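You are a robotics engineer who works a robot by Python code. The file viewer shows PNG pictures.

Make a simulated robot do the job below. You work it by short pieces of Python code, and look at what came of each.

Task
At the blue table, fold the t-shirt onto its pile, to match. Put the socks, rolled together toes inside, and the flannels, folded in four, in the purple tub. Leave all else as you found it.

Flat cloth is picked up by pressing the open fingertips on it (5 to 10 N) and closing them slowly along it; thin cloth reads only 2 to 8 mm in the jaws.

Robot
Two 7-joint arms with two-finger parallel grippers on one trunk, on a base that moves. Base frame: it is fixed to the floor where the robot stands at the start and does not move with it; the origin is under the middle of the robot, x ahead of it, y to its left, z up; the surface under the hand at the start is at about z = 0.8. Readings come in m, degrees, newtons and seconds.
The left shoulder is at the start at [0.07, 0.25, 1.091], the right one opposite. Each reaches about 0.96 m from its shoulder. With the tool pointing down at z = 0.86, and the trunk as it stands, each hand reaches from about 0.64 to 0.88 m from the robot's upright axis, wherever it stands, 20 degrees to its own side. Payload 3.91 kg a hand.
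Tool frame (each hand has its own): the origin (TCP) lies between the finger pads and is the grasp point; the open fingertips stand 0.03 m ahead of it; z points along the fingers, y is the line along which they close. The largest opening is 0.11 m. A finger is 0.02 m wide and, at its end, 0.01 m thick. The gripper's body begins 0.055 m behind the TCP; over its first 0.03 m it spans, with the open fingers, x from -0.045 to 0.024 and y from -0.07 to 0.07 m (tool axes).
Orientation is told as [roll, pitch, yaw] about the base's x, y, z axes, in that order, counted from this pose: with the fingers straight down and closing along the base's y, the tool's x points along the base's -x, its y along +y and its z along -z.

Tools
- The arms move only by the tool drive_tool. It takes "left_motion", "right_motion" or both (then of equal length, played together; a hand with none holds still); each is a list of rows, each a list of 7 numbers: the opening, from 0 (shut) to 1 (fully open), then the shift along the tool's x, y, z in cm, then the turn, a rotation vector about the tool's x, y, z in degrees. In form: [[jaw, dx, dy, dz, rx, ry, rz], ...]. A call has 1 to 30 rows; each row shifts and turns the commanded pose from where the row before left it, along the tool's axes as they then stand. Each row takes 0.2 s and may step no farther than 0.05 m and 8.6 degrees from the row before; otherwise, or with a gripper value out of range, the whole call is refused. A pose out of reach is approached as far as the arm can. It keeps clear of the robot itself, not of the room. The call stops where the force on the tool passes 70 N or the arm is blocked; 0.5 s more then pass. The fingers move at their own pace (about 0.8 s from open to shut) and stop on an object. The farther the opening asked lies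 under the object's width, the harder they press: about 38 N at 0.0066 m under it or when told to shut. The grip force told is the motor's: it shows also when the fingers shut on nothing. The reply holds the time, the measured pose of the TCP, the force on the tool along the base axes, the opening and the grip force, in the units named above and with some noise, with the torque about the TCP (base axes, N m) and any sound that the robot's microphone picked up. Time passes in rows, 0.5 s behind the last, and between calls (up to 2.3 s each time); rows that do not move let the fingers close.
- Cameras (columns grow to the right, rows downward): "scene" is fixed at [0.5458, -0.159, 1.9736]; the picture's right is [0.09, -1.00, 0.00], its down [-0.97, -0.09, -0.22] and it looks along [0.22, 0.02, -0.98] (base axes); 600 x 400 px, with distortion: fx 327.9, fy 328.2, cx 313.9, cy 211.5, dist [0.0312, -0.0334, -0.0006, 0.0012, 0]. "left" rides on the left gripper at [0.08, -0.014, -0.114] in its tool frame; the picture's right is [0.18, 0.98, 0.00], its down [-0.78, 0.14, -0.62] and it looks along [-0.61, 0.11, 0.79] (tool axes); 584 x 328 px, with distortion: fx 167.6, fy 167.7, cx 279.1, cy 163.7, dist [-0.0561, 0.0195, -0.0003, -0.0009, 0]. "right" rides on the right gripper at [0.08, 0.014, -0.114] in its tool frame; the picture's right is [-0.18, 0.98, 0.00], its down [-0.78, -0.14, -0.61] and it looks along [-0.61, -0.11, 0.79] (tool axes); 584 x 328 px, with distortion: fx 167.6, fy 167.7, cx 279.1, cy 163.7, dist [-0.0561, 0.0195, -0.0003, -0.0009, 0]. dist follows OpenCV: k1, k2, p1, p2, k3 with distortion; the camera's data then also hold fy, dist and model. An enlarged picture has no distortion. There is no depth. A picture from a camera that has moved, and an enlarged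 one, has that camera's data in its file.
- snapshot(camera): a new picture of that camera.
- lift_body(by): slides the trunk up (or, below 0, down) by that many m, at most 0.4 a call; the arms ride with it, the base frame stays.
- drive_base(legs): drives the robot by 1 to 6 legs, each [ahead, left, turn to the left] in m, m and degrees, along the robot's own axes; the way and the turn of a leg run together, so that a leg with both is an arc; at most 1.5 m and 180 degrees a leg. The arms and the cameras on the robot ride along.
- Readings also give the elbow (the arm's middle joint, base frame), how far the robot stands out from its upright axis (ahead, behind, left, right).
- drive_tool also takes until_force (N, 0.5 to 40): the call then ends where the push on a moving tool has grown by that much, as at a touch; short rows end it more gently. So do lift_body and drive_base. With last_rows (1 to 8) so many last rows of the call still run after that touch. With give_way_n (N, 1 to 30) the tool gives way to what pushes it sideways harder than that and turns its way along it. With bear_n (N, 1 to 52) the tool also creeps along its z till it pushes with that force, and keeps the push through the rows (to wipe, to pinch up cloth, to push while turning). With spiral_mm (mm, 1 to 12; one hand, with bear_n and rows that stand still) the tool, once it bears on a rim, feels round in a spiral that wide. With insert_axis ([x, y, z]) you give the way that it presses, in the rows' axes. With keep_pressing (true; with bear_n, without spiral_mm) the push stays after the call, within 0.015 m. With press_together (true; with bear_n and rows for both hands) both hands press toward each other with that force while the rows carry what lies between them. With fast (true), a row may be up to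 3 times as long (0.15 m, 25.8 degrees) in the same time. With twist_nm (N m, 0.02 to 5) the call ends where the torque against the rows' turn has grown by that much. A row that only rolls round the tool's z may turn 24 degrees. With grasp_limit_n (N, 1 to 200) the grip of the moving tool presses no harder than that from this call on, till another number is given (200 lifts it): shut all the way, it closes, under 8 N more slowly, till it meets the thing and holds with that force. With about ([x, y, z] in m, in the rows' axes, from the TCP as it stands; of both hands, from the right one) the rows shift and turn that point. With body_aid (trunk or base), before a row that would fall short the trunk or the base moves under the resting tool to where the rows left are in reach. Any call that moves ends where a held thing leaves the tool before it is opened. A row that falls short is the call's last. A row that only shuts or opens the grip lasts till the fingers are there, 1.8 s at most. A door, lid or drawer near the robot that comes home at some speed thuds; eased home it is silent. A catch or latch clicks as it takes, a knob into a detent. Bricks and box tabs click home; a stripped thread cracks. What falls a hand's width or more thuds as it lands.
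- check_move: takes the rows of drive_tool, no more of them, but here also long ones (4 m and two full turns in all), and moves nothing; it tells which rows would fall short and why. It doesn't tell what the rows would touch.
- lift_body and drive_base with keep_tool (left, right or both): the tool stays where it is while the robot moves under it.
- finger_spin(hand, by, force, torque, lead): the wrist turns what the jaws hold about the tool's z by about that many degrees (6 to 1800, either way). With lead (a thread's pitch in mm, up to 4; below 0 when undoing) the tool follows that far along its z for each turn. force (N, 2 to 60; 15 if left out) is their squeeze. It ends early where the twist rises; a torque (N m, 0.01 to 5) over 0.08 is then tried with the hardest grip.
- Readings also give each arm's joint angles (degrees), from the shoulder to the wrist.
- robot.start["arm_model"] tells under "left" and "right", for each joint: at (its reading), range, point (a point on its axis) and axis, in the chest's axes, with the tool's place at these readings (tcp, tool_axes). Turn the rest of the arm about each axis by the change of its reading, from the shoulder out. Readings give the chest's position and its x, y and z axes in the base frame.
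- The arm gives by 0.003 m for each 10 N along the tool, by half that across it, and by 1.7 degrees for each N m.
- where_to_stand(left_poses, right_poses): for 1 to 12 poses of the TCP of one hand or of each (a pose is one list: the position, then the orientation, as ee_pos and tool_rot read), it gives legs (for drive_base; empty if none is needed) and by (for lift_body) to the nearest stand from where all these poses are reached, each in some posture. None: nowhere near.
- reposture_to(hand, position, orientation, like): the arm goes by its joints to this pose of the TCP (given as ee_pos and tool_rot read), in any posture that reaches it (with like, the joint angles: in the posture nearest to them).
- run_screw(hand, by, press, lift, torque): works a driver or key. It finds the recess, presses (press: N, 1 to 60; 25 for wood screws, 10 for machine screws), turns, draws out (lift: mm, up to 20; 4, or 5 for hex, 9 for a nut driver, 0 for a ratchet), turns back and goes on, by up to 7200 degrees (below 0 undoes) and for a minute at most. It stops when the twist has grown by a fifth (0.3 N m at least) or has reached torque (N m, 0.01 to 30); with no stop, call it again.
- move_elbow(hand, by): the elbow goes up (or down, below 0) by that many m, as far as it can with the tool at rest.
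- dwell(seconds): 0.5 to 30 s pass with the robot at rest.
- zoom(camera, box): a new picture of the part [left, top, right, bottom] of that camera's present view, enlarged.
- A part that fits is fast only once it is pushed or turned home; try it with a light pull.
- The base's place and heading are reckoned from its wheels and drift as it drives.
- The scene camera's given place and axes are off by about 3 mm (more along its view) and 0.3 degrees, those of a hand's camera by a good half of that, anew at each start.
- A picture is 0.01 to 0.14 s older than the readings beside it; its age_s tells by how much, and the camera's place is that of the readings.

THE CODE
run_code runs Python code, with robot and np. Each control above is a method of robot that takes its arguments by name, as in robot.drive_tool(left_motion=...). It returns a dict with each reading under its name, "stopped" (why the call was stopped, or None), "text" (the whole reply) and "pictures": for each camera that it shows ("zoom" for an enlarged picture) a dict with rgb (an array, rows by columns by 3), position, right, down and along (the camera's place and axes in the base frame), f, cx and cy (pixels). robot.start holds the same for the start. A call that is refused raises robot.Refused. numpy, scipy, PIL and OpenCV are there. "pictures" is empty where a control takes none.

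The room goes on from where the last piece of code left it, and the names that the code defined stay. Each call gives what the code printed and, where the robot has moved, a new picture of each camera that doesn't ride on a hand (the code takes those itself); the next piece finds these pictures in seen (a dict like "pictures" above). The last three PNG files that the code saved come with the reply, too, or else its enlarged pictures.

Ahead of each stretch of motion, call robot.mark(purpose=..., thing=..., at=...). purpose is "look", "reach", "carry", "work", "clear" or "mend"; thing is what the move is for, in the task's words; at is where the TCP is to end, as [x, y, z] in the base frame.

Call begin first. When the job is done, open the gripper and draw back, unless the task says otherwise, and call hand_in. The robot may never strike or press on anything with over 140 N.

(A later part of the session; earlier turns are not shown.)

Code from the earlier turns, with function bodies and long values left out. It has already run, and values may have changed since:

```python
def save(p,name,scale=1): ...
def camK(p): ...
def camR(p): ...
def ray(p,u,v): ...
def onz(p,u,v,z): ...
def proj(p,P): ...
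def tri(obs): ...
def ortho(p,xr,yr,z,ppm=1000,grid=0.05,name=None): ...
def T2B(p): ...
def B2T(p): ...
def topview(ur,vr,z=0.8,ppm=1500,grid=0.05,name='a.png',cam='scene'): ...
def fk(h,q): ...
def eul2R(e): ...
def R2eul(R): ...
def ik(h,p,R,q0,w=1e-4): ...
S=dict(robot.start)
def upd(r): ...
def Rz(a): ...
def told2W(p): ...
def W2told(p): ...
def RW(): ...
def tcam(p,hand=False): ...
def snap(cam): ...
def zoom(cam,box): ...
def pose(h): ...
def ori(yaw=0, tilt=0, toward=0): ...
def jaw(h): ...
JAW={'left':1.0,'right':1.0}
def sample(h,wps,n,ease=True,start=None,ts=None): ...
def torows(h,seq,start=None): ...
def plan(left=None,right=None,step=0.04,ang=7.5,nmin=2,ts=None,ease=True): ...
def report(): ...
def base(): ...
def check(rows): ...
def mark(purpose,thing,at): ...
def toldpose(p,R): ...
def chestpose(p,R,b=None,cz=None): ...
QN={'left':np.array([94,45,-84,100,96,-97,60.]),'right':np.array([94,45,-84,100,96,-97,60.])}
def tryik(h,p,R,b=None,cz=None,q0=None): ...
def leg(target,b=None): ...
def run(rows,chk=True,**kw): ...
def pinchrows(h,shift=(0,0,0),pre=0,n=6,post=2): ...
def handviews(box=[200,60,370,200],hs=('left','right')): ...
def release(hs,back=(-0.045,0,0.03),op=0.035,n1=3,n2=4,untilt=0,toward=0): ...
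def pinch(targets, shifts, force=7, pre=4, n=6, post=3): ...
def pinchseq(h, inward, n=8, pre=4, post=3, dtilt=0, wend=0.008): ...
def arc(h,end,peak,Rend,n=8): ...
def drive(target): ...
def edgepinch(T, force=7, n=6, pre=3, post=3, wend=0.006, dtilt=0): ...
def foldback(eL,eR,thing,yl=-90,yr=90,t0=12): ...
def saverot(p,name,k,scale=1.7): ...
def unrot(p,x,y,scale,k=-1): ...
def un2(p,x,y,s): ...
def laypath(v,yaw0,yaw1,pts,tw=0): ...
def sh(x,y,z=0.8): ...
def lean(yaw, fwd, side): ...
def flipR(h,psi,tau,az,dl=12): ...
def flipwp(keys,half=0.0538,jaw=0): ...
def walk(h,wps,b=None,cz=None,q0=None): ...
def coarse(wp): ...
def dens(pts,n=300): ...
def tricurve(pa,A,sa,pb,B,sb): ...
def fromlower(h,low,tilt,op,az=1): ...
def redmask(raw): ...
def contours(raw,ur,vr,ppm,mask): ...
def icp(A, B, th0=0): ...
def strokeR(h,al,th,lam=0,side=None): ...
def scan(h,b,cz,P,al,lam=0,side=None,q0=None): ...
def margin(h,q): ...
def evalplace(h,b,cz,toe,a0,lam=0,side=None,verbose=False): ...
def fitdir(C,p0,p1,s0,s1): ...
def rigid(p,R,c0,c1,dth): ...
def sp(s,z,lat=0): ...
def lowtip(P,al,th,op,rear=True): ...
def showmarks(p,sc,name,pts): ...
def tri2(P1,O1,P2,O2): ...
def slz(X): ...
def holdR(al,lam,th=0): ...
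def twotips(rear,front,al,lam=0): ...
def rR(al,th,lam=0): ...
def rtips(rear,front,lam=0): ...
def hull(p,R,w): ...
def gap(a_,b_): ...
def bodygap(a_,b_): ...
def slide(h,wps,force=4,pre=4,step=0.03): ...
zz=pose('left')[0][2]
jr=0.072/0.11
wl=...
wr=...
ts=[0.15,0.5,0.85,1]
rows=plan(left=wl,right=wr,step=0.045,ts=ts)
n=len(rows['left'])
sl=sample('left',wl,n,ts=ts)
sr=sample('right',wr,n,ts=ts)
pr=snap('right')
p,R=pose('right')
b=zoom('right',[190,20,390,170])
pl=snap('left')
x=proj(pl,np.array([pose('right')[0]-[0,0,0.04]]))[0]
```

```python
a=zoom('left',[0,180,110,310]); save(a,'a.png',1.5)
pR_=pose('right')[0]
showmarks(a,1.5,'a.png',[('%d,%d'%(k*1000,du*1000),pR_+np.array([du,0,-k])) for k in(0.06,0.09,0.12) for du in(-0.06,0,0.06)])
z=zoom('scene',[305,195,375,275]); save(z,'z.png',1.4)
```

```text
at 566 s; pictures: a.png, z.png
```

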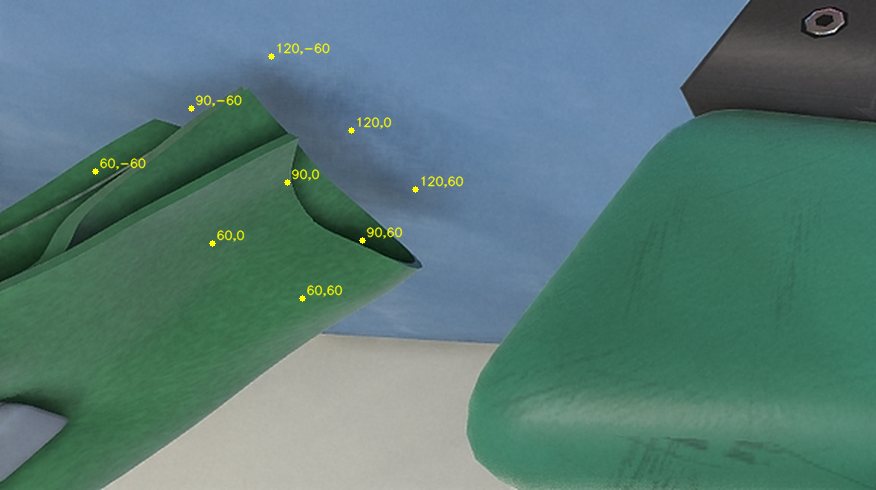

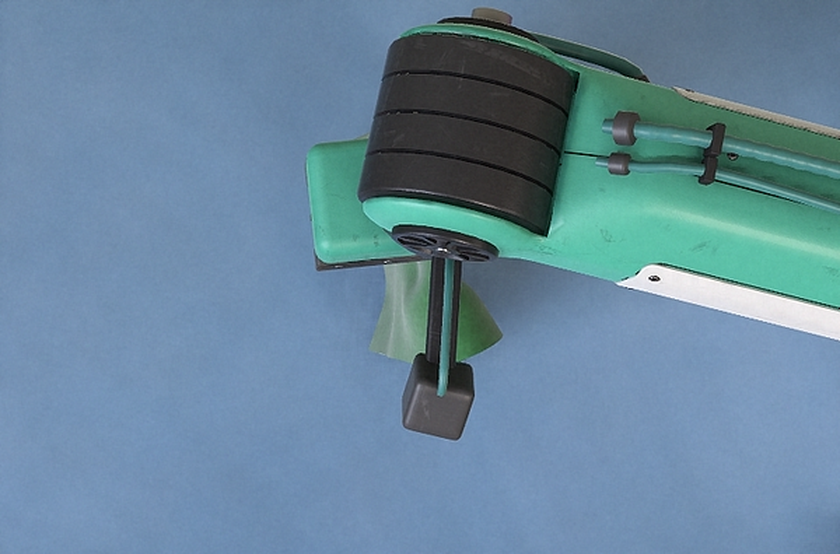

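```python
vc=-1.158
wr=[(np.array([0.68,-0.50,1.01]),ori(-12,0,0)),(np.array([0.69,-0.85,1.055]),ori(-50,0,0)),(np.array([0.705,-1.12,1.045]),ori(-85,3,0)),(np.array([0.712,vc,0.99]),ori(-90,5,0)),(np.array([0.714,vc,0.93]),ori(-90,5,0))]
walk('right',wr+[(np.array([0.6,vc,0.83]),ori(-90,38,0))])
rows=plan(right=wr,step=0.045,ang=8); print(len(rows['right']))
r=run(rows); report()
b=zoom('right',[170,0,410,170]); save(b,'b.png',1.7)
z=zoom('scene',[505,175,600,265]); save(z,'z.png',1.4)
```

```text
right [ 0.68 -0.5   1.01] err 0.0 q [78, 10, -68, 85, 76, -108, 83] el [ 0.54 -0.83  1.12] wr [ 0.68 -0.5   1.23] camz 1.154
right [ 0.69  -0.85   1.055] err 0.0 q [75, 49, -57, 96, 82, -113, 93] el [ 0.42 -1.07  1.14] wr [ 0.69 -0.85  1.28] camz 1.199
right [ 0.705 -1.12   1.045] err 0.0 q [74, 65, -55, 74, 77, -105, 90] el [ 0.34 -1.13  1.15] wr [ 0.69 -1.12  1.26] camz 1.188
right [ 0.712 -1.158  0.99 ] err 0.0 q [69, 66, -55, 69, 76, -96, 90] el [ 0.33 -1.14  1.14] wr [ 0.69 -1.16  1.21] camz 1.133
right [ 0.714 -1.158  0.93 ] err 0.0 q [63, 65, -56, 68, 77, -90, 90] el [ 0.32 -1.14  1.12] wr [ 0.69 -1.16  1.15] camz 1.073
right [ 0.6   -1.158  0.83 ] err 0.0 q [48, 94, -81, 101, 73, -20, 109] el [ 0.15 -1.18  1.2 ] wr [ 0.46 -1.16  1.  ] camz 0.943
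28
left tip [0.3989 0.0342 0.8593] eul [0.2 0.1 0.2] w 0.0548 F [0.5, 0.3, -0.2] elb [0.06 0.11 1.2 ] q [83, 106, -104, 121, 80, -71, 16]
right tip [ 0.7106 -1.1583  0.9291] eul [  5.   -0.1 -89.9] w 0.0087 F [-0.1, 0.5, -0.3] elb [ 0.32 -1.14  1.16] q [76, 69, -76, 70, 85, -84, 91]
t 572.8 base [ 0.085 -0.531  0.25 ] chest z 1.1944 stopped None
at 573 s; pictures: scene, b.png, z.png
```

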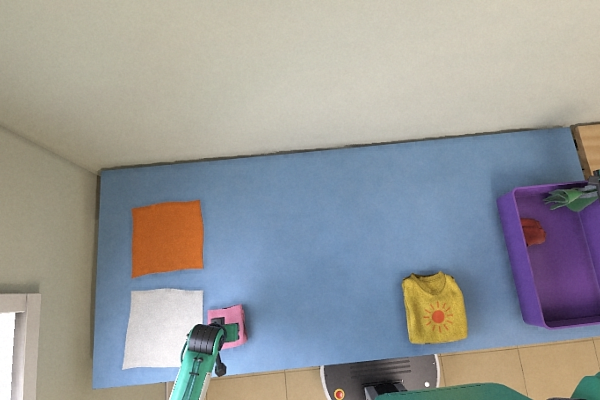

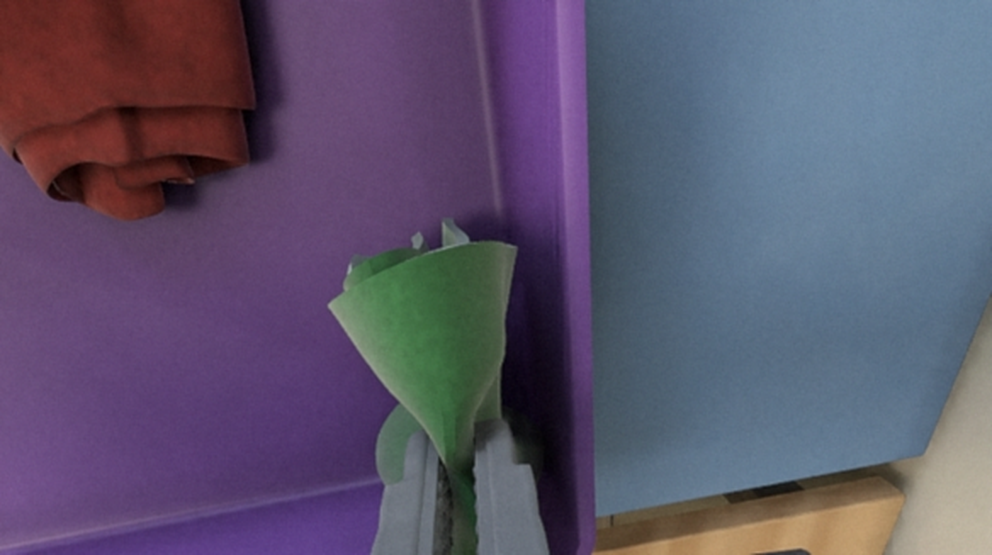

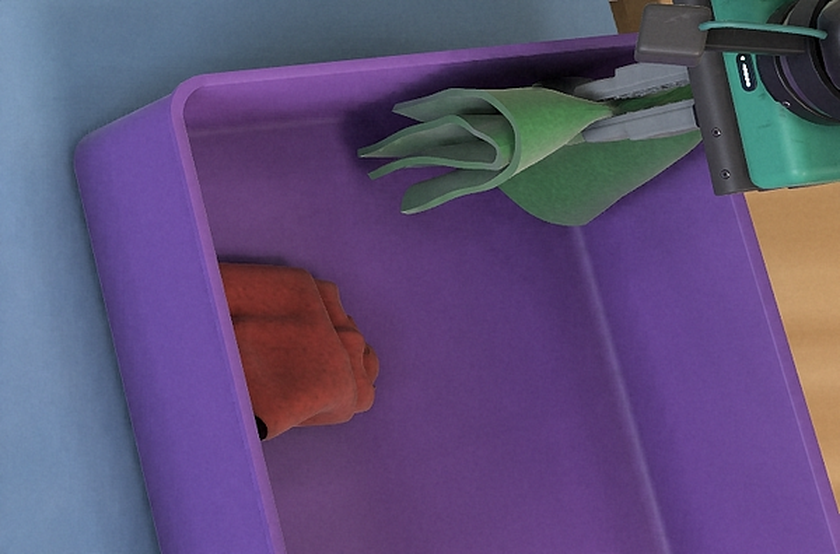

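```python
wr=[(np.array([0.708,vc,0.917]),ori(-90,8,0)),(np.array([0.668,vc,0.895]),ori(-90,18,0)),(np.array([0.627,vc,0.861]),ori(-90,30,0)),(np.array([0.592,vc,0.830]),ori(-90,40,0))]
r=run(plan(right=wr,step=0.022,ang=7)); report()
b=zoom('right',[170,0,410,170]); save(b,'b.png',1.7)
z=zoom('scene',[505,175,600,285]); save(z,'z.png',1.4)
```

```text
left tip [0.3989 0.034  0.8594] eul [0.2 0.1 0.2] w 0.0548 F [0.4, 0.2, 0.0] elb [0.06 0.11 1.2 ] q [83, 106, -104, 121, 80, -71, 16]
right tip [ 0.5917 -1.1571  0.8294] eul [ 39.9   0.1 -90.4] w 0.0084 F [-0.4, 0.6, 0.0] elb [ 0.14 -1.18  1.21] q [52, 96, -86, 102, 67, -17, 114]
t 575.7 base [ 0.085 -0.531  0.25 ] chest z 1.1946 stopped None
at 576 s; pictures: scene, b.png, z.png
```

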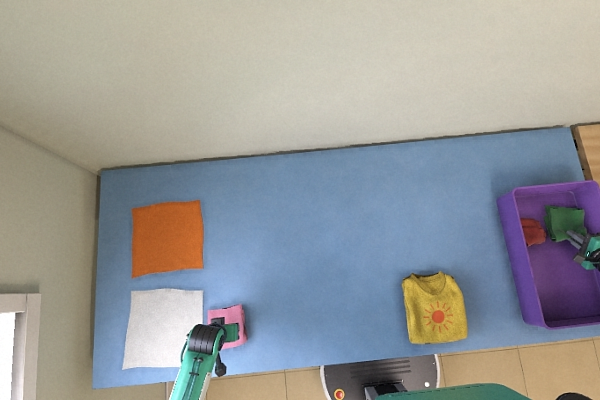

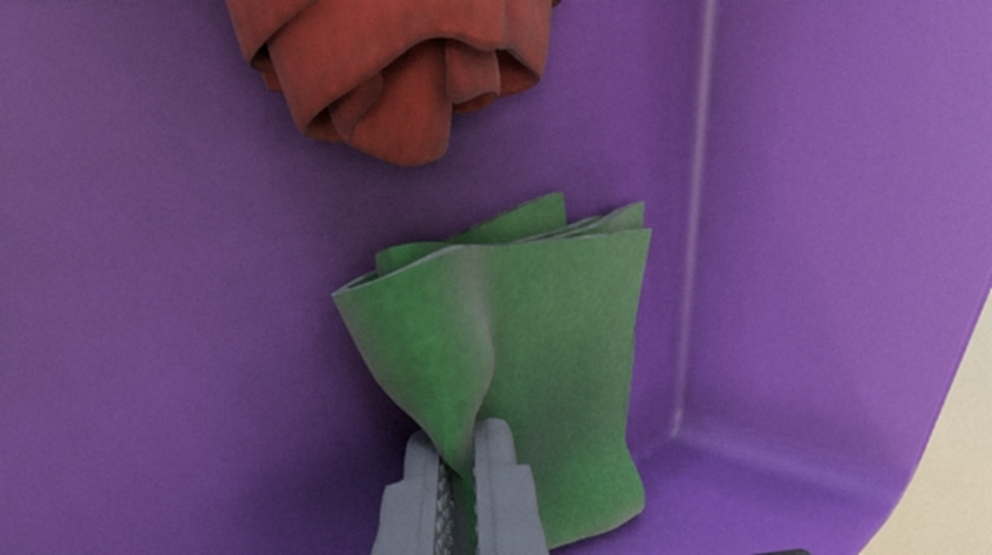

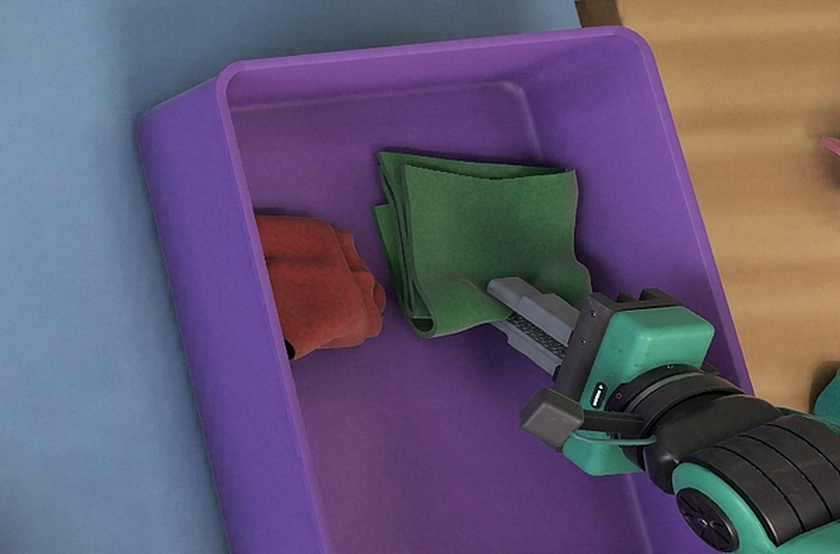

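```python
z=zoom('scene',[540,198,590,248]); save(z,'z.png',1.6)
b=zoom('right',[245,35,335,100]); save(b,'b.png',1.6)
pr=snap('right'); o=ortho(pr,(0.54,0.76),(-1.25,-1.04),0.812,3500,0.02,'or.png')
```

```text
at 576 s; pictures: z.png, b.png, or.png
```

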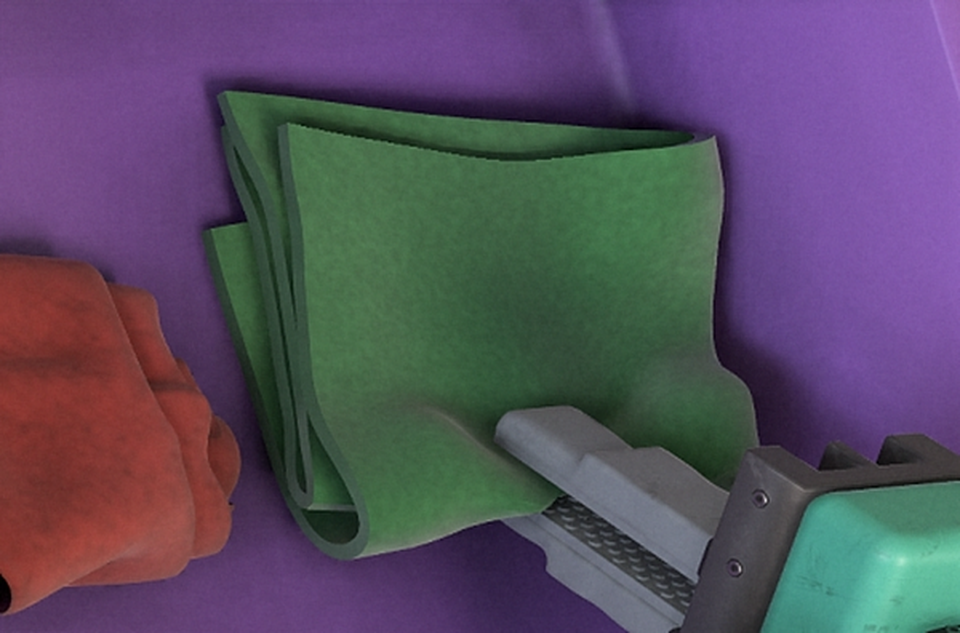

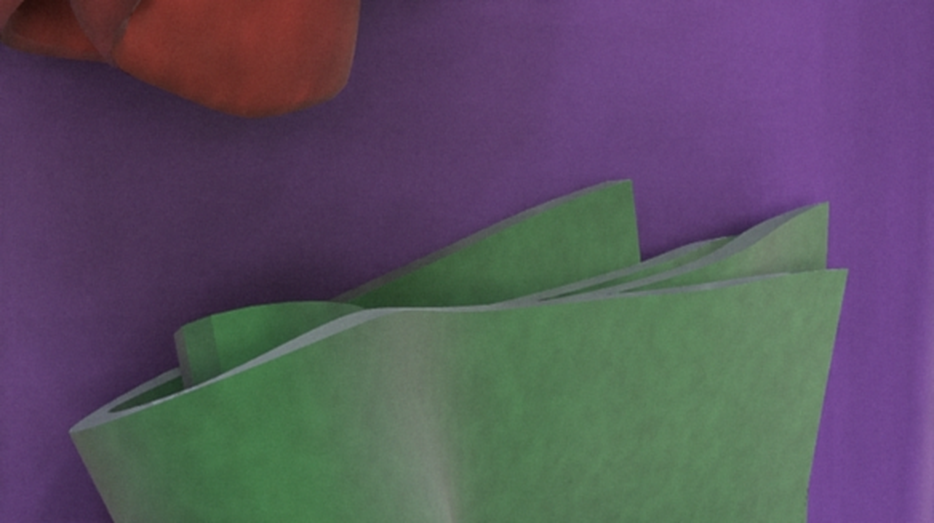

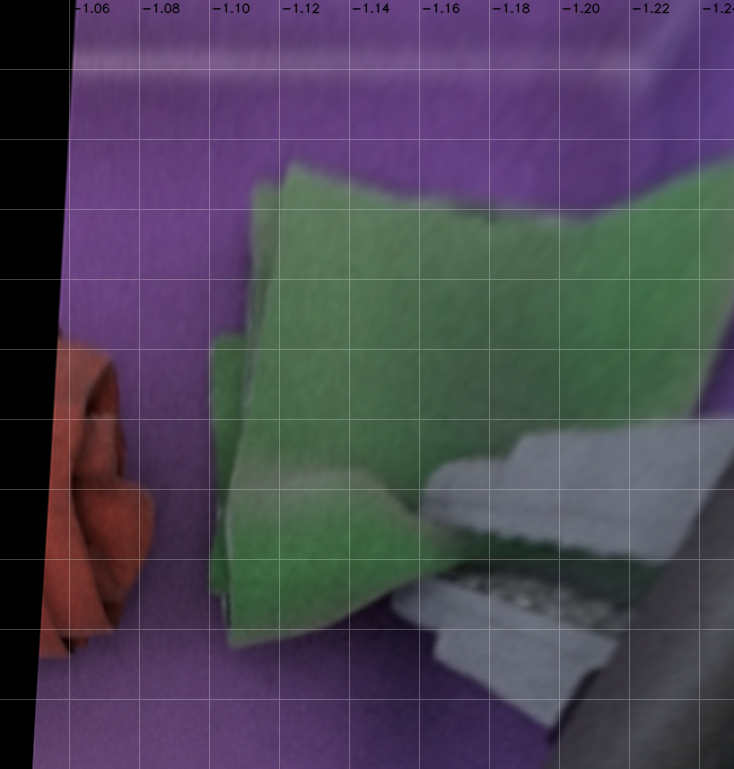

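```python
mark('clear','flannels',[0.54,vc,0.88])
r=release(['right'],back=(-0.05,0,0.05),op=0.036,untilt=16,toward=0); report()
z=zoom('scene',[535,198,595,258]); save(z,'z.png',1.6)
b=zoom('right',[200,10,400,150]); save(b,'b.png',1.6)
pr=snap('right'); o=ortho(pr,(0.52,0.76),(-1.25,-1.04),0.815,3500,0.02,'or.png')
```

```text
left tip [0.399  0.034  0.8593] eul [0.2 0.1 0.2] w 0.0548 F [0.3, 0.1, -0.4] elb [0.06 0.11 1.2 ] q [83, 106, -104, 121, 80, -71, 16]
right tip [ 0.5413 -1.1569  0.8852] eul [ 24.1   0.1 -90.6] w 0.0365 F [-0.6, 0.7, -0.5] elb [ 0.11 -1.18  1.23] q [58, 102, -81, 107, 85, -43, 100]
t 577.7 base [ 0.085 -0.531  0.25 ] chest z 1.1956 stopped None
at 578 s; pictures: scene, z.png, b.png, or.png
```

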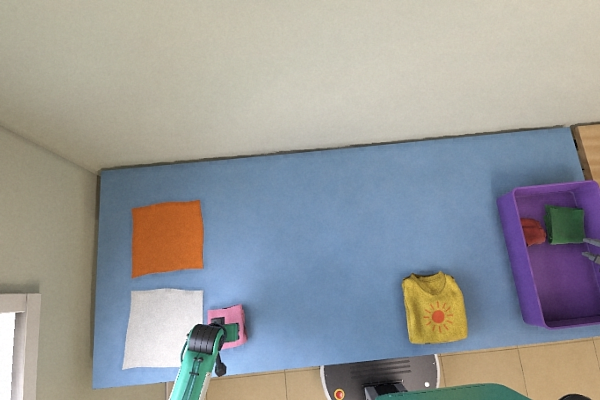

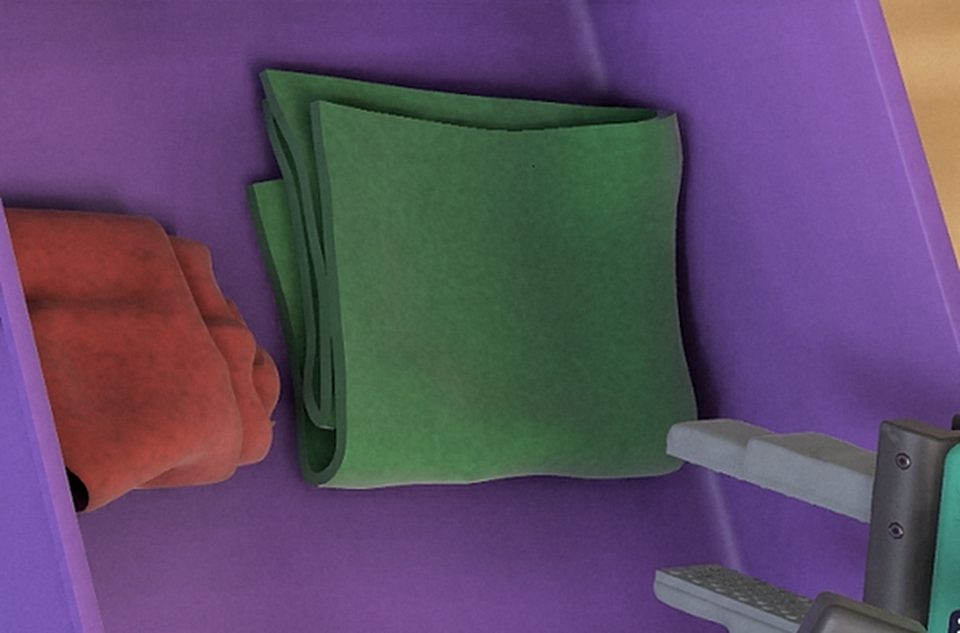

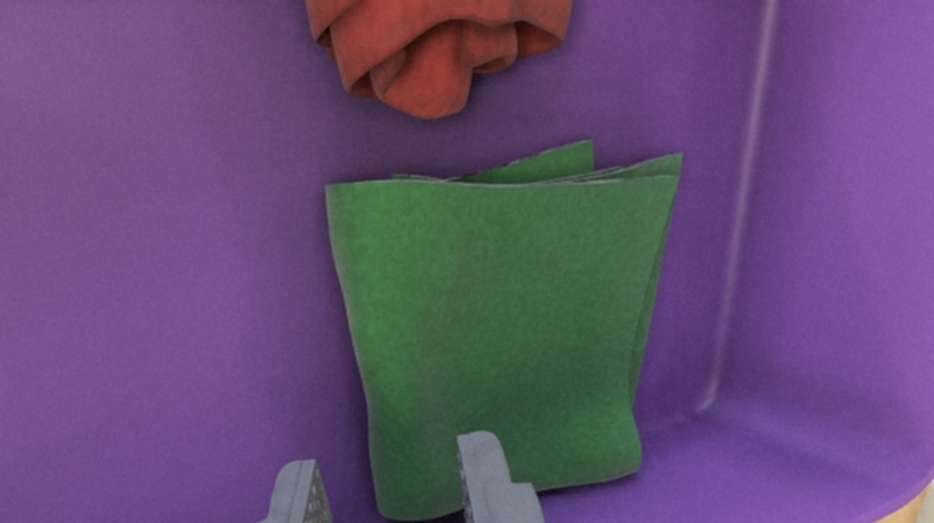

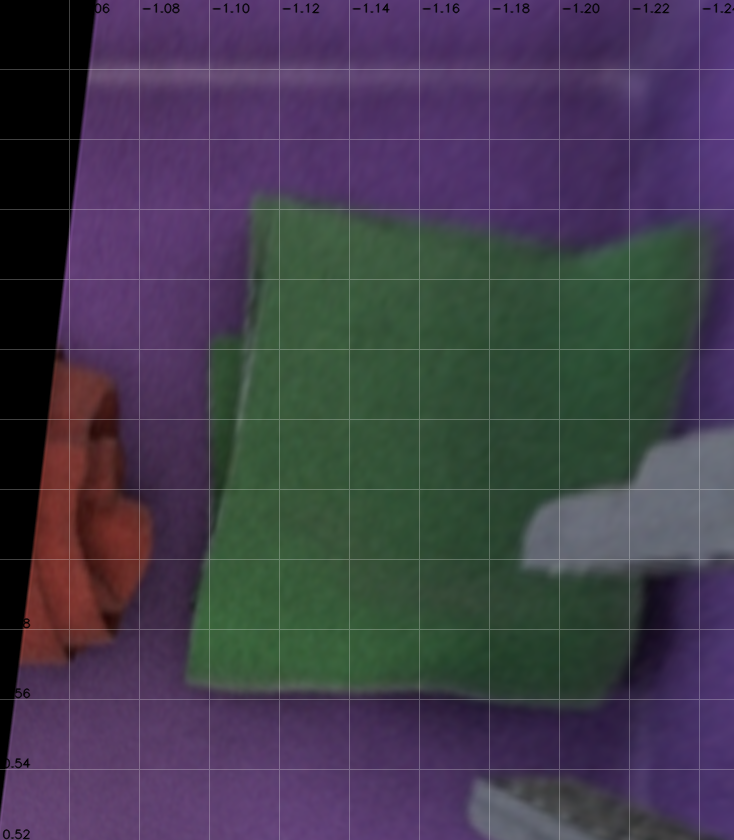

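```python
mark('reach','flannels',[0.405,0.048,0.818])
wl=[(np.array([0.403,0.045,0.84]),),(np.array([0.405,0.048,0.826]),ori(0,0,0),0.5)]
wr=[(np.array([0.54,-1.15,0.965]),ori(-90,15,0),0.35),(np.array([0.57,-0.95,1.0]),ori(-90,10,0),0.4),(np.array([0.60,-0.70,0.96]),ori(-90,12,0),0.04/0.11)]
walk('right',[w[:2] for w in wr]+[(np.array([0.605,-0.34,0.81]),ori(-90,15,0))]); walk('right',[(np.array([0.605,-0.34,0.81]),ori(90,15,0))],q0=QN['right'])
```

```text
right [ 0.54  -1.15   0.965] err 0.0 q [63, 100, -70, 106, 90, -68, 98] el [ 0.11 -1.18  1.23] wr [ 0.48 -1.15  1.18] camz 1.104
right [ 0.57 -0.95  1.  ] err 0.0 q [71, 81, -67, 121, 84, -88, 130] el [ 0.23 -1.17  1.18] wr [ 0.53 -0.95  1.22] camz 1.142
right [ 0.6  -0.7   0.96] err 0.0 q [73, 45, -74, 123, 70, -97, 164] el [ 0.44 -1.05  1.12] wr [ 0.55 -0.7   1.18] camz 1.101
right [ 0.605 -0.34   0.81 ] err 0.0 q [55, -8, -78, 80, 38, -97, 170] el [ 0.48 -0.7   0.98] wr [ 0.54 -0.34  1.02] camz 0.949
right [ 0.605 -0.34   0.81 ] err 0.0 q [81, -9, -107, 80, 68, -74, 7] el [ 0.54 -0.69  1.13] wr [ 0.54 -0.34  1.02] camz 0.949
at 578 s; pictures: none, as the robot has not moved
```

```python
wr=[(np.array([0.54,-1.15,0.965]),ori(-70,15,0),0.35),(np.array([0.57,-0.95,1.0]),ori(0,10,0),0.4),(np.array([0.60,-0.70,0.96]),ori(70,12,0),0.04/0.11)]
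rows=plan(left=wl,right=wr,step=0.045,ang=8.4); print(len(rows['left']))
r=run(rows)
mark('carry','flannels',[0.665,-0.335,0.815])
zz=pose('left')[0][2]
r=slide('left',[(np.array([0.50,-0.12,zz]),),(np.array([0.665,-0.335,zz]),ori(-3,0,0))],pre=5,force=3); report()
pl=snap('left'); o=ortho(pl,(0.54,0.78),(-0.46,-0.20),0.815,2500,0.02,'ol.png')
```

```text
25
left tip [ 0.6639 -0.3371  0.815 ] eul [-0.2  0.3 -3.2] w 0.0548 F [-0.6, 1.0, 2.5] elb [ 0.46 -0.03  1.12] q [77, 40, -96, 98, 78, -78, 56]
right tip [ 0.5994 -0.7013  0.9603] eul [-11.1  -4.1  70.4] w 0.0394 F [-0.5, 0.9, -0.4] elb [ 0.44 -1.05  1.11] q [72, 46, -72, 123, 70, -98, 4]
t 589.3 base [ 0.085 -0.531  0.25 ] chest z 1.1941 stopped None
at 589 s; pictures: scene, ol.png
```

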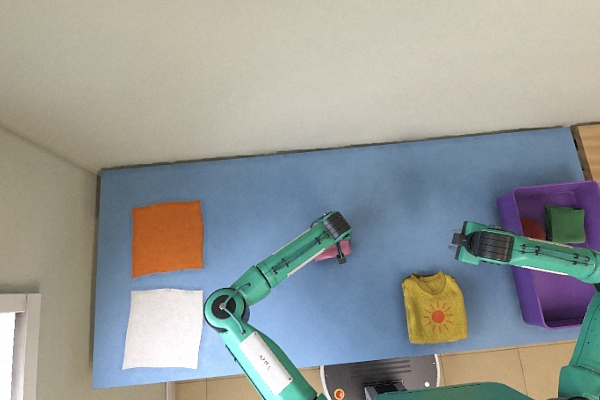

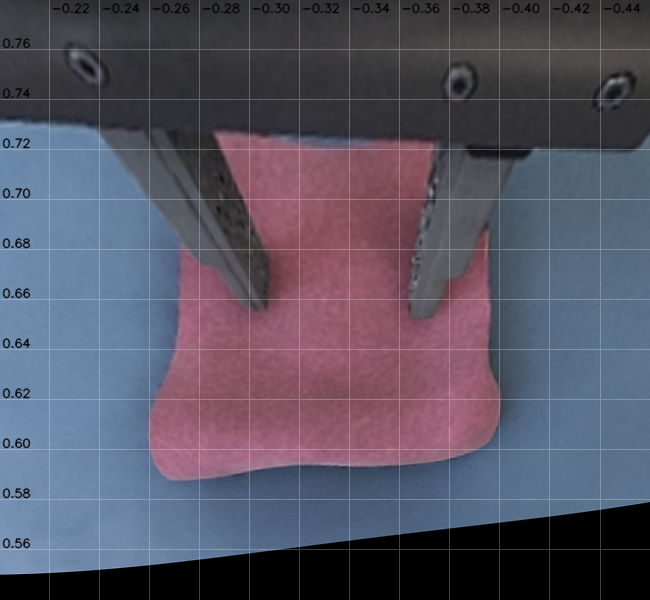

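```python
mark('reach','flannels',[0.605,-0.332,0.812])
wl=[(np.array([0.66,-0.325,0.86]),),(np.array([0.58,-0.10,0.90]),ori(-35,0,0),0.6),(np.array([0.47,0.13,0.885]),ori(-80,0,0),0.08/0.11),(np.array([0.445,0.165,0.86]),ori(-90,0,0),0.08/0.11)]
jr=0.046/0.11
wr=[(np.array([0.60,-0.69,0.958]),),(np.array([0.60,-0.56,0.93]),ori(80,14,0)),(np.array([0.60,-0.37,0.885]),ori(90,15,0),jr),(np.array([0.598,-0.335,0.86]),ori(90,15,0),jr)]
ts=[0.15,0.5,0.85,1]
walk('left',[(w[0],w[1]) for w in wl[1:]])
rows=plan(left=wl,right=wr,step=0.045,ts=ts); n=len(rows['left'])
sl=sample('left',wl,n,ts=ts);sr=sample('right',wr,n,ts=ts); print(n,min(np.linalg.norm(x[0]-y[0]) for x,y in zip(sl,sr)))
r=run(rows); report()
pr=snap('right'); o=ortho(pr,(0.54,0.78),(-0.46,-0.20),0.815,2500,0.02,'or.png')
b=zoom('right',[150,0,410,170]); save(b,'b.png',1.7)
z=zoom('scene',[300,215,370,275]); save(z,'z.png',1.4)
```

```text
left [ 0.58 -0.1   0.9 ] err 0.0 q [82, 75, -93, 111, 84, -81, 2] el [0.27 0.1  1.18] wr [ 0.58 -0.1   1.12] camz 1.044
left [0.47  0.13  0.885] err 0.0 q [81, 99, -96, 100, 89, -75, -79] el [0.11 0.12 1.2 ] wr [0.47 0.13 1.11] camz 1.029
left [0.445 0.165 0.86 ] err 0.0 q [79, 101, -99, 96, 90, -71, -95] el [0.09 0.12 1.2 ] wr [0.44 0.16 1.08] camz 1.004
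24 0.3824556614637642
left tip [0.4436 0.1664 0.8562] eul [  0.3  -0.1 -90.2] w 0.078 F [0.2, 0.2, -0.1] elb [0.09 0.12 1.2 ] q [78, 101, -98, 97, 90, -70, -94]
right tip [ 0.5969 -0.3337  0.8592] eul [-15.1   0.1  90.1] w 0.0455 F [-0.6, 0.4, -0.1] elb [ 0.53 -0.71  1.06] q [71, -7, -88, 85, 55, -93, 1]
t 594.7 base [ 0.085 -0.531  0.25 ] chest z 1.194 stopped None
at 595 s; pictures: scene, or.png, b.png, z.png
```

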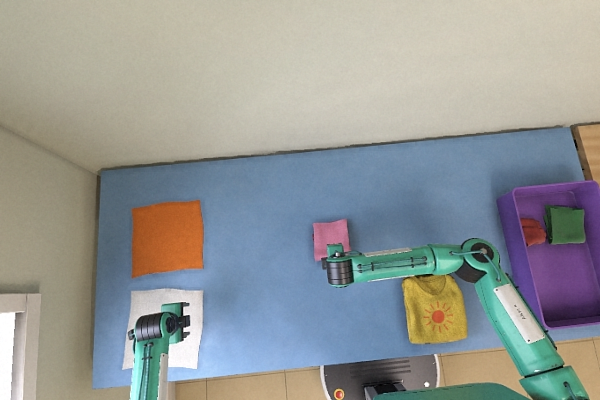

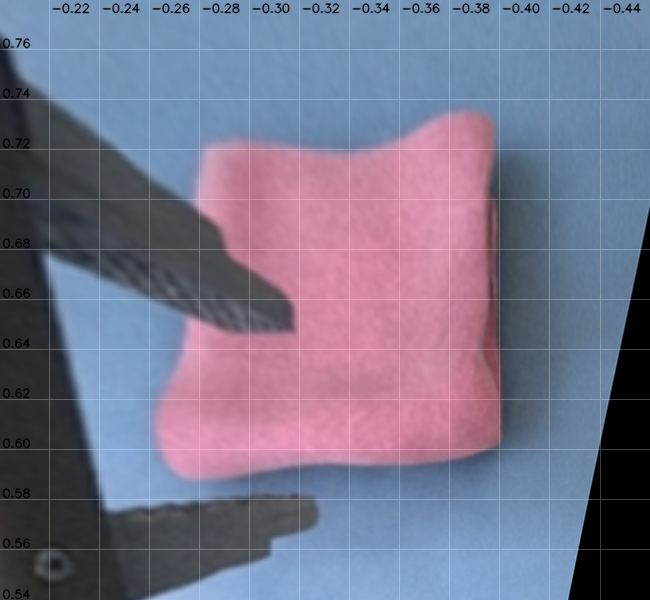

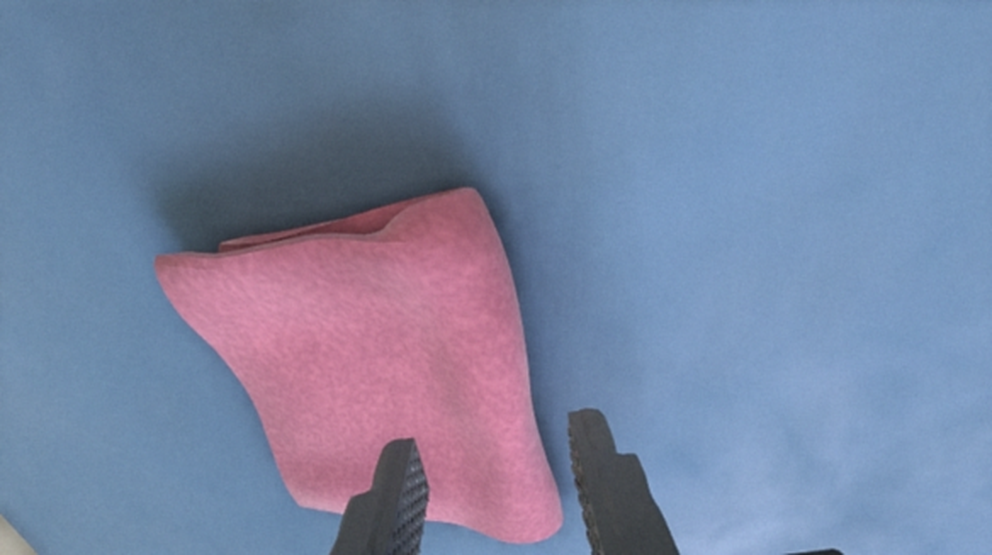

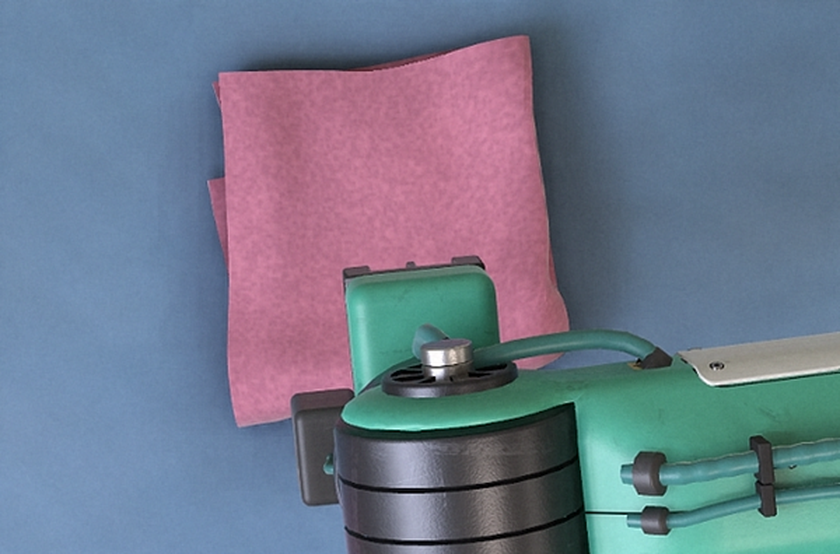

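```python
r=edgepinch({'right':(np.array([0.610,-0.324,0.814]),0)},force=6,n=8,pre=3,post=2,wend=0.011,dtilt=10); report()
b=zoom('right',[170,0,400,170]); save(b,'b0.png',1.5)
assert S['right_gripper_width']>0.006
mark('carry','flannels',[0.47,-1.03,0.83])
p,R=pose('right')
r=run(plan(right=[(p+[0.01,0,0.04],ori(90,18,0)),(p+[0.035,-0.005,0.09],ori(90,8,0)),(p+[0.035,-0.04,0.135],ori(90,3,0))],step=0.03)); report()
b=zoom('right',[170,0,400,170]); save(b,'b.png',1.5)
pl=snap('left'); x=proj(pl,np.array([pose('right')[0]-[0,0,0.04]]))[0]; print(x); save(pl,'l.png',1.6)
```

```text
left tip [0.4441 0.1663 0.8561] eul [  0.3  -0.3 -90. ] w 0.078 F [0.2, 0.0, -0.2] elb [0.09 0.12 1.2 ] q [78, 101, -98, 97, 90, -70, -95]
right tip [ 0.6289 -0.3241  0.8137] eul [-25.    0.   90.4] w 0.009 F [-2.1, 0.2, 6.2] elb [ 0.52 -0.7   1.05] q [68, -9, -94, 80, 44, -86, 2]
t 598.8 base [ 0.085 -0.531  0.25 ] chest z 1.194 stopped None
left tip [0.4441 0.1663 0.8563] eul [  0.3  -0.3 -90. ] w 0.078 F [-0.1, 0.6, -0.1] elb [0.09 0.12 1.2 ] q [78, 101, -98, 97, 90, -70, -95]
right tip [ 0.6633 -0.3647  0.9467] eul [-3.5  0.  90. ] w 0.0087 F [-0.2, 0.7, -0.4] elb [ 0.54 -0.72  1.11] q [77, -5, -76, 74, 69, -99, -14]
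t 600.8 base [ 0.085 -0.531  0.25 ] chest z 1.1944 stopped None
[320.38711749 316.44004426]
at 602 s; pictures: scene, b0.png, b.png, l.png
```

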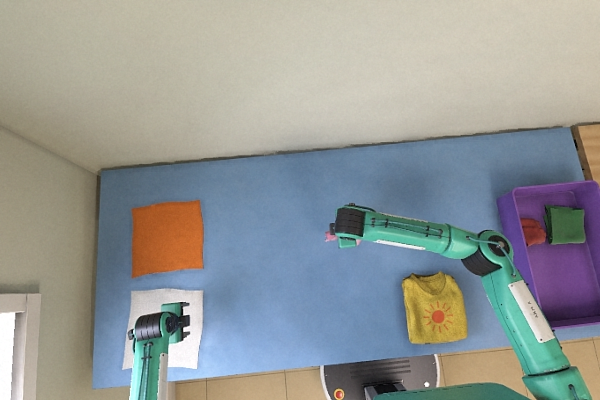

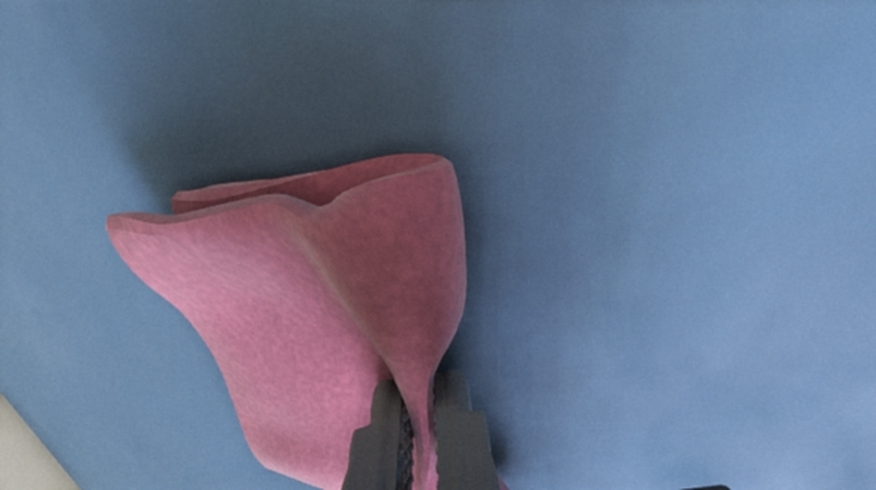

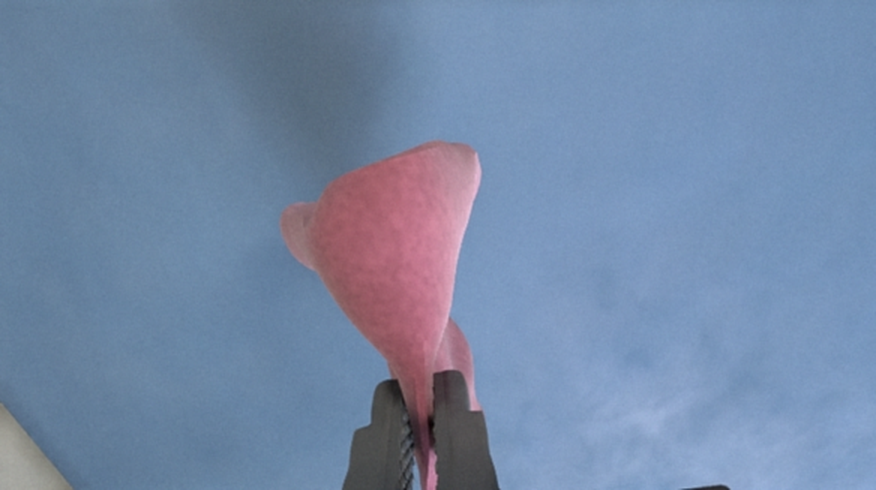

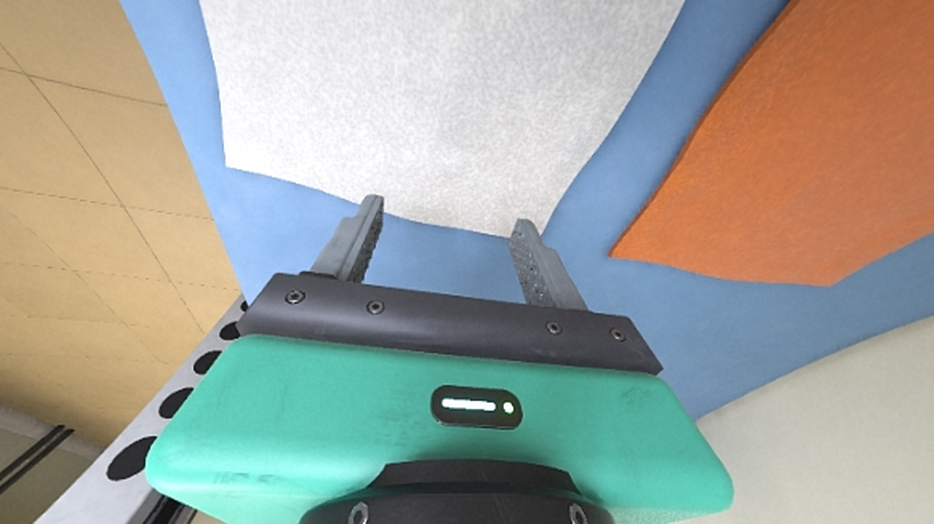

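```python
vc=-1.04
wr=[(np.array([0.65,-0.50,1.02]),ori(90,8,0)),(np.array([0.56,-0.82,1.06]),ori(90,8,-30)),(np.array([0.42,-1.02,1.05]),ori(90,0,180)),(np.array([0.37,vc,1.0]),ori(90,3,180)),(np.array([0.36,vc,0.94]),ori(90,5,180))]
tail=[(np.array([0.40,vc,0.895]),ori(90,18,180)),(np.array([0.475,vc,0.83]),ori(90,38,180))]
walk('right',wr+tail)
print(check({'right':torows('right',[(w[0],w[1],0) for w in wr+tail])}))
```

```text
right [ 0.65 -0.5   1.02] err 0.0 q [79, 13, -71, 97, 73, -106, -11] el [ 0.54 -0.85  1.13] wr [ 0.62 -0.5   1.24] camz 1.163
right [ 0.56 -0.82  1.06] err 0.0 q [77, 60, -61, 126, 87, -109, -27] el [ 0.37 -1.12  1.16] wr [ 0.53 -0.8   1.28] camz 1.208
right [ 0.42 -1.02  1.05] err 0.0 q [80, 103, -68, 130, 100, -98, -62] el [ 0.08 -1.17  1.21] wr [ 0.42 -1.02  1.27] camz 1.194
right [ 0.37 -1.04  1.  ] err 0.0 q [78, 112, -77, 133, 96, -91, -68] el [ 0.03 -1.16  1.23] wr [ 0.38 -1.04  1.22] camz 1.144
right [ 0.36 -1.04  0.94] err 0.0 q [74, 111, -85, 133, 89, -83, -68] el [ 0.03 -1.16  1.23] wr [ 0.38 -1.04  1.16] camz 1.083
right [ 0.4   -1.04   0.895] err 0.0 q [71, 96, -87, 121, 91, -91, -65] el [ 0.14 -1.18  1.2 ] wr [ 0.46 -1.04  1.1 ] camz 1.032
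right [ 0.475 -1.04   0.83 ] err 0.0 q [68, 73, -91, 93, 96, -104, -68] el [ 0.28 -1.16  1.14] wr [ 0.61 -1.04  1.  ] camz 0.943
every row is in reach
at 603 s; pictures: scene
```

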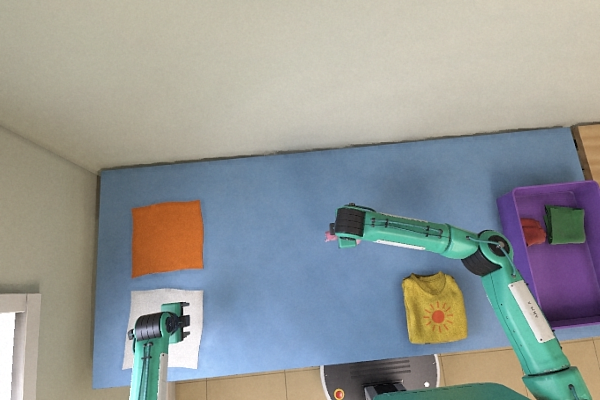

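```python
rows=plan(right=wr,step=0.045,ang=8); print(len(rows['right']))
r=run(rows); report()
b=zoom('right',[170,0,410,170]); save(b,'b.png',1.5)
z=zoom('scene',[520,265,600,335]); save(z,'z.png',1.6)
```

```text
27
left tip [0.4439 0.1659 0.8565] eul [  0.3  -0.2 -90. ] w 0.078 F [-0.2, 0.0, 0.3] elb [0.1  0.12 1.2 ] q [78, 100, -98, 96, 90, -70, -95]
right tip [ 0.358  -1.0393  0.9416] eul [ 5.2 -0.1 89.9] w 0.0087 F [-0.3, 0.4, -0.4] elb [ 0.03 -1.16  1.22] q [78, 112, -88, 133, 89, -86, -68]
t 608.6 base [ 0.085 -0.531  0.25 ] chest z 1.1941 stopped None
at 610 s; pictures: scene, b.png, z.png
```

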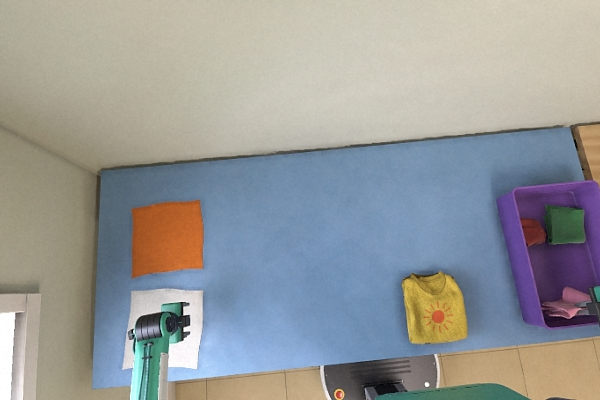

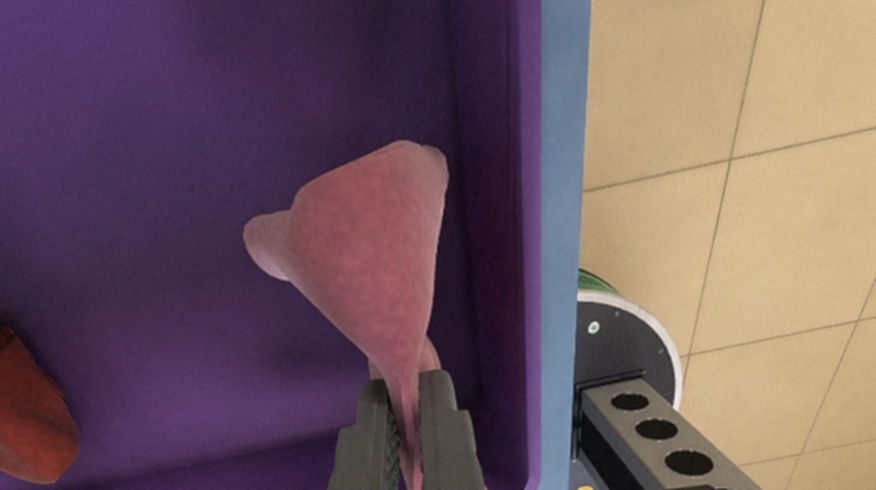

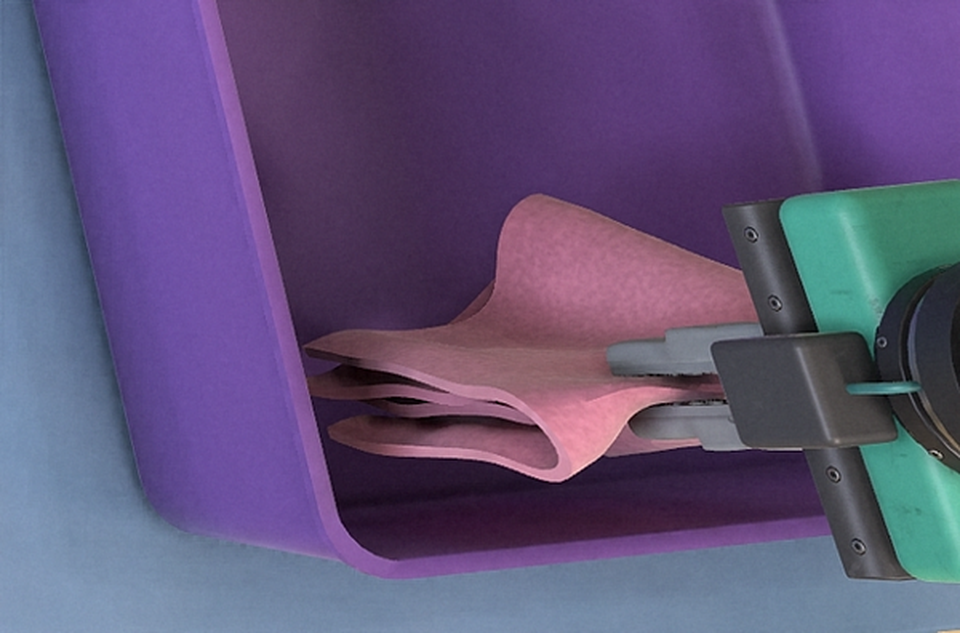

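```python
wr=[(np.array([0.358,vc,0.915]),ori(90,7,180)),(np.array([0.405,vc,0.892]),ori(90,17,180)),(np.array([0.452,vc,0.860]),ori(90,28,180)),(np.array([0.488,vc,0.831]),ori(90,36,180))]
r=run(plan(right=wr,step=0.022,ang=7)); report()
b=zoom('right',[170,0,410,170]); save(b,'b.png',1.7)
z=zoom('scene',[510,225,600,315]); save(z,'z.png',1.6)
```

```text
left tip [0.444  0.1659 0.8566] eul [  0.3  -0.2 -90. ] w 0.078 F [0.0, 0.4, -0.3] elb [0.1  0.12 1.2 ] q [78, 101, -98, 96, 90, -70, -95]
right tip [ 0.4882 -1.0408  0.8314] eul [36.   0.3 90. ] w 0.0084 F [0.0, -0.1, 0.3] elb [ 0.29 -1.15  1.15] q [72, 73, -95, 93, 96, -102, -68]
t 612.8 base [ 0.085 -0.531  0.25 ] chest z 1.194 stopped None
at 613 s; pictures: scene, b.png, z.png
```

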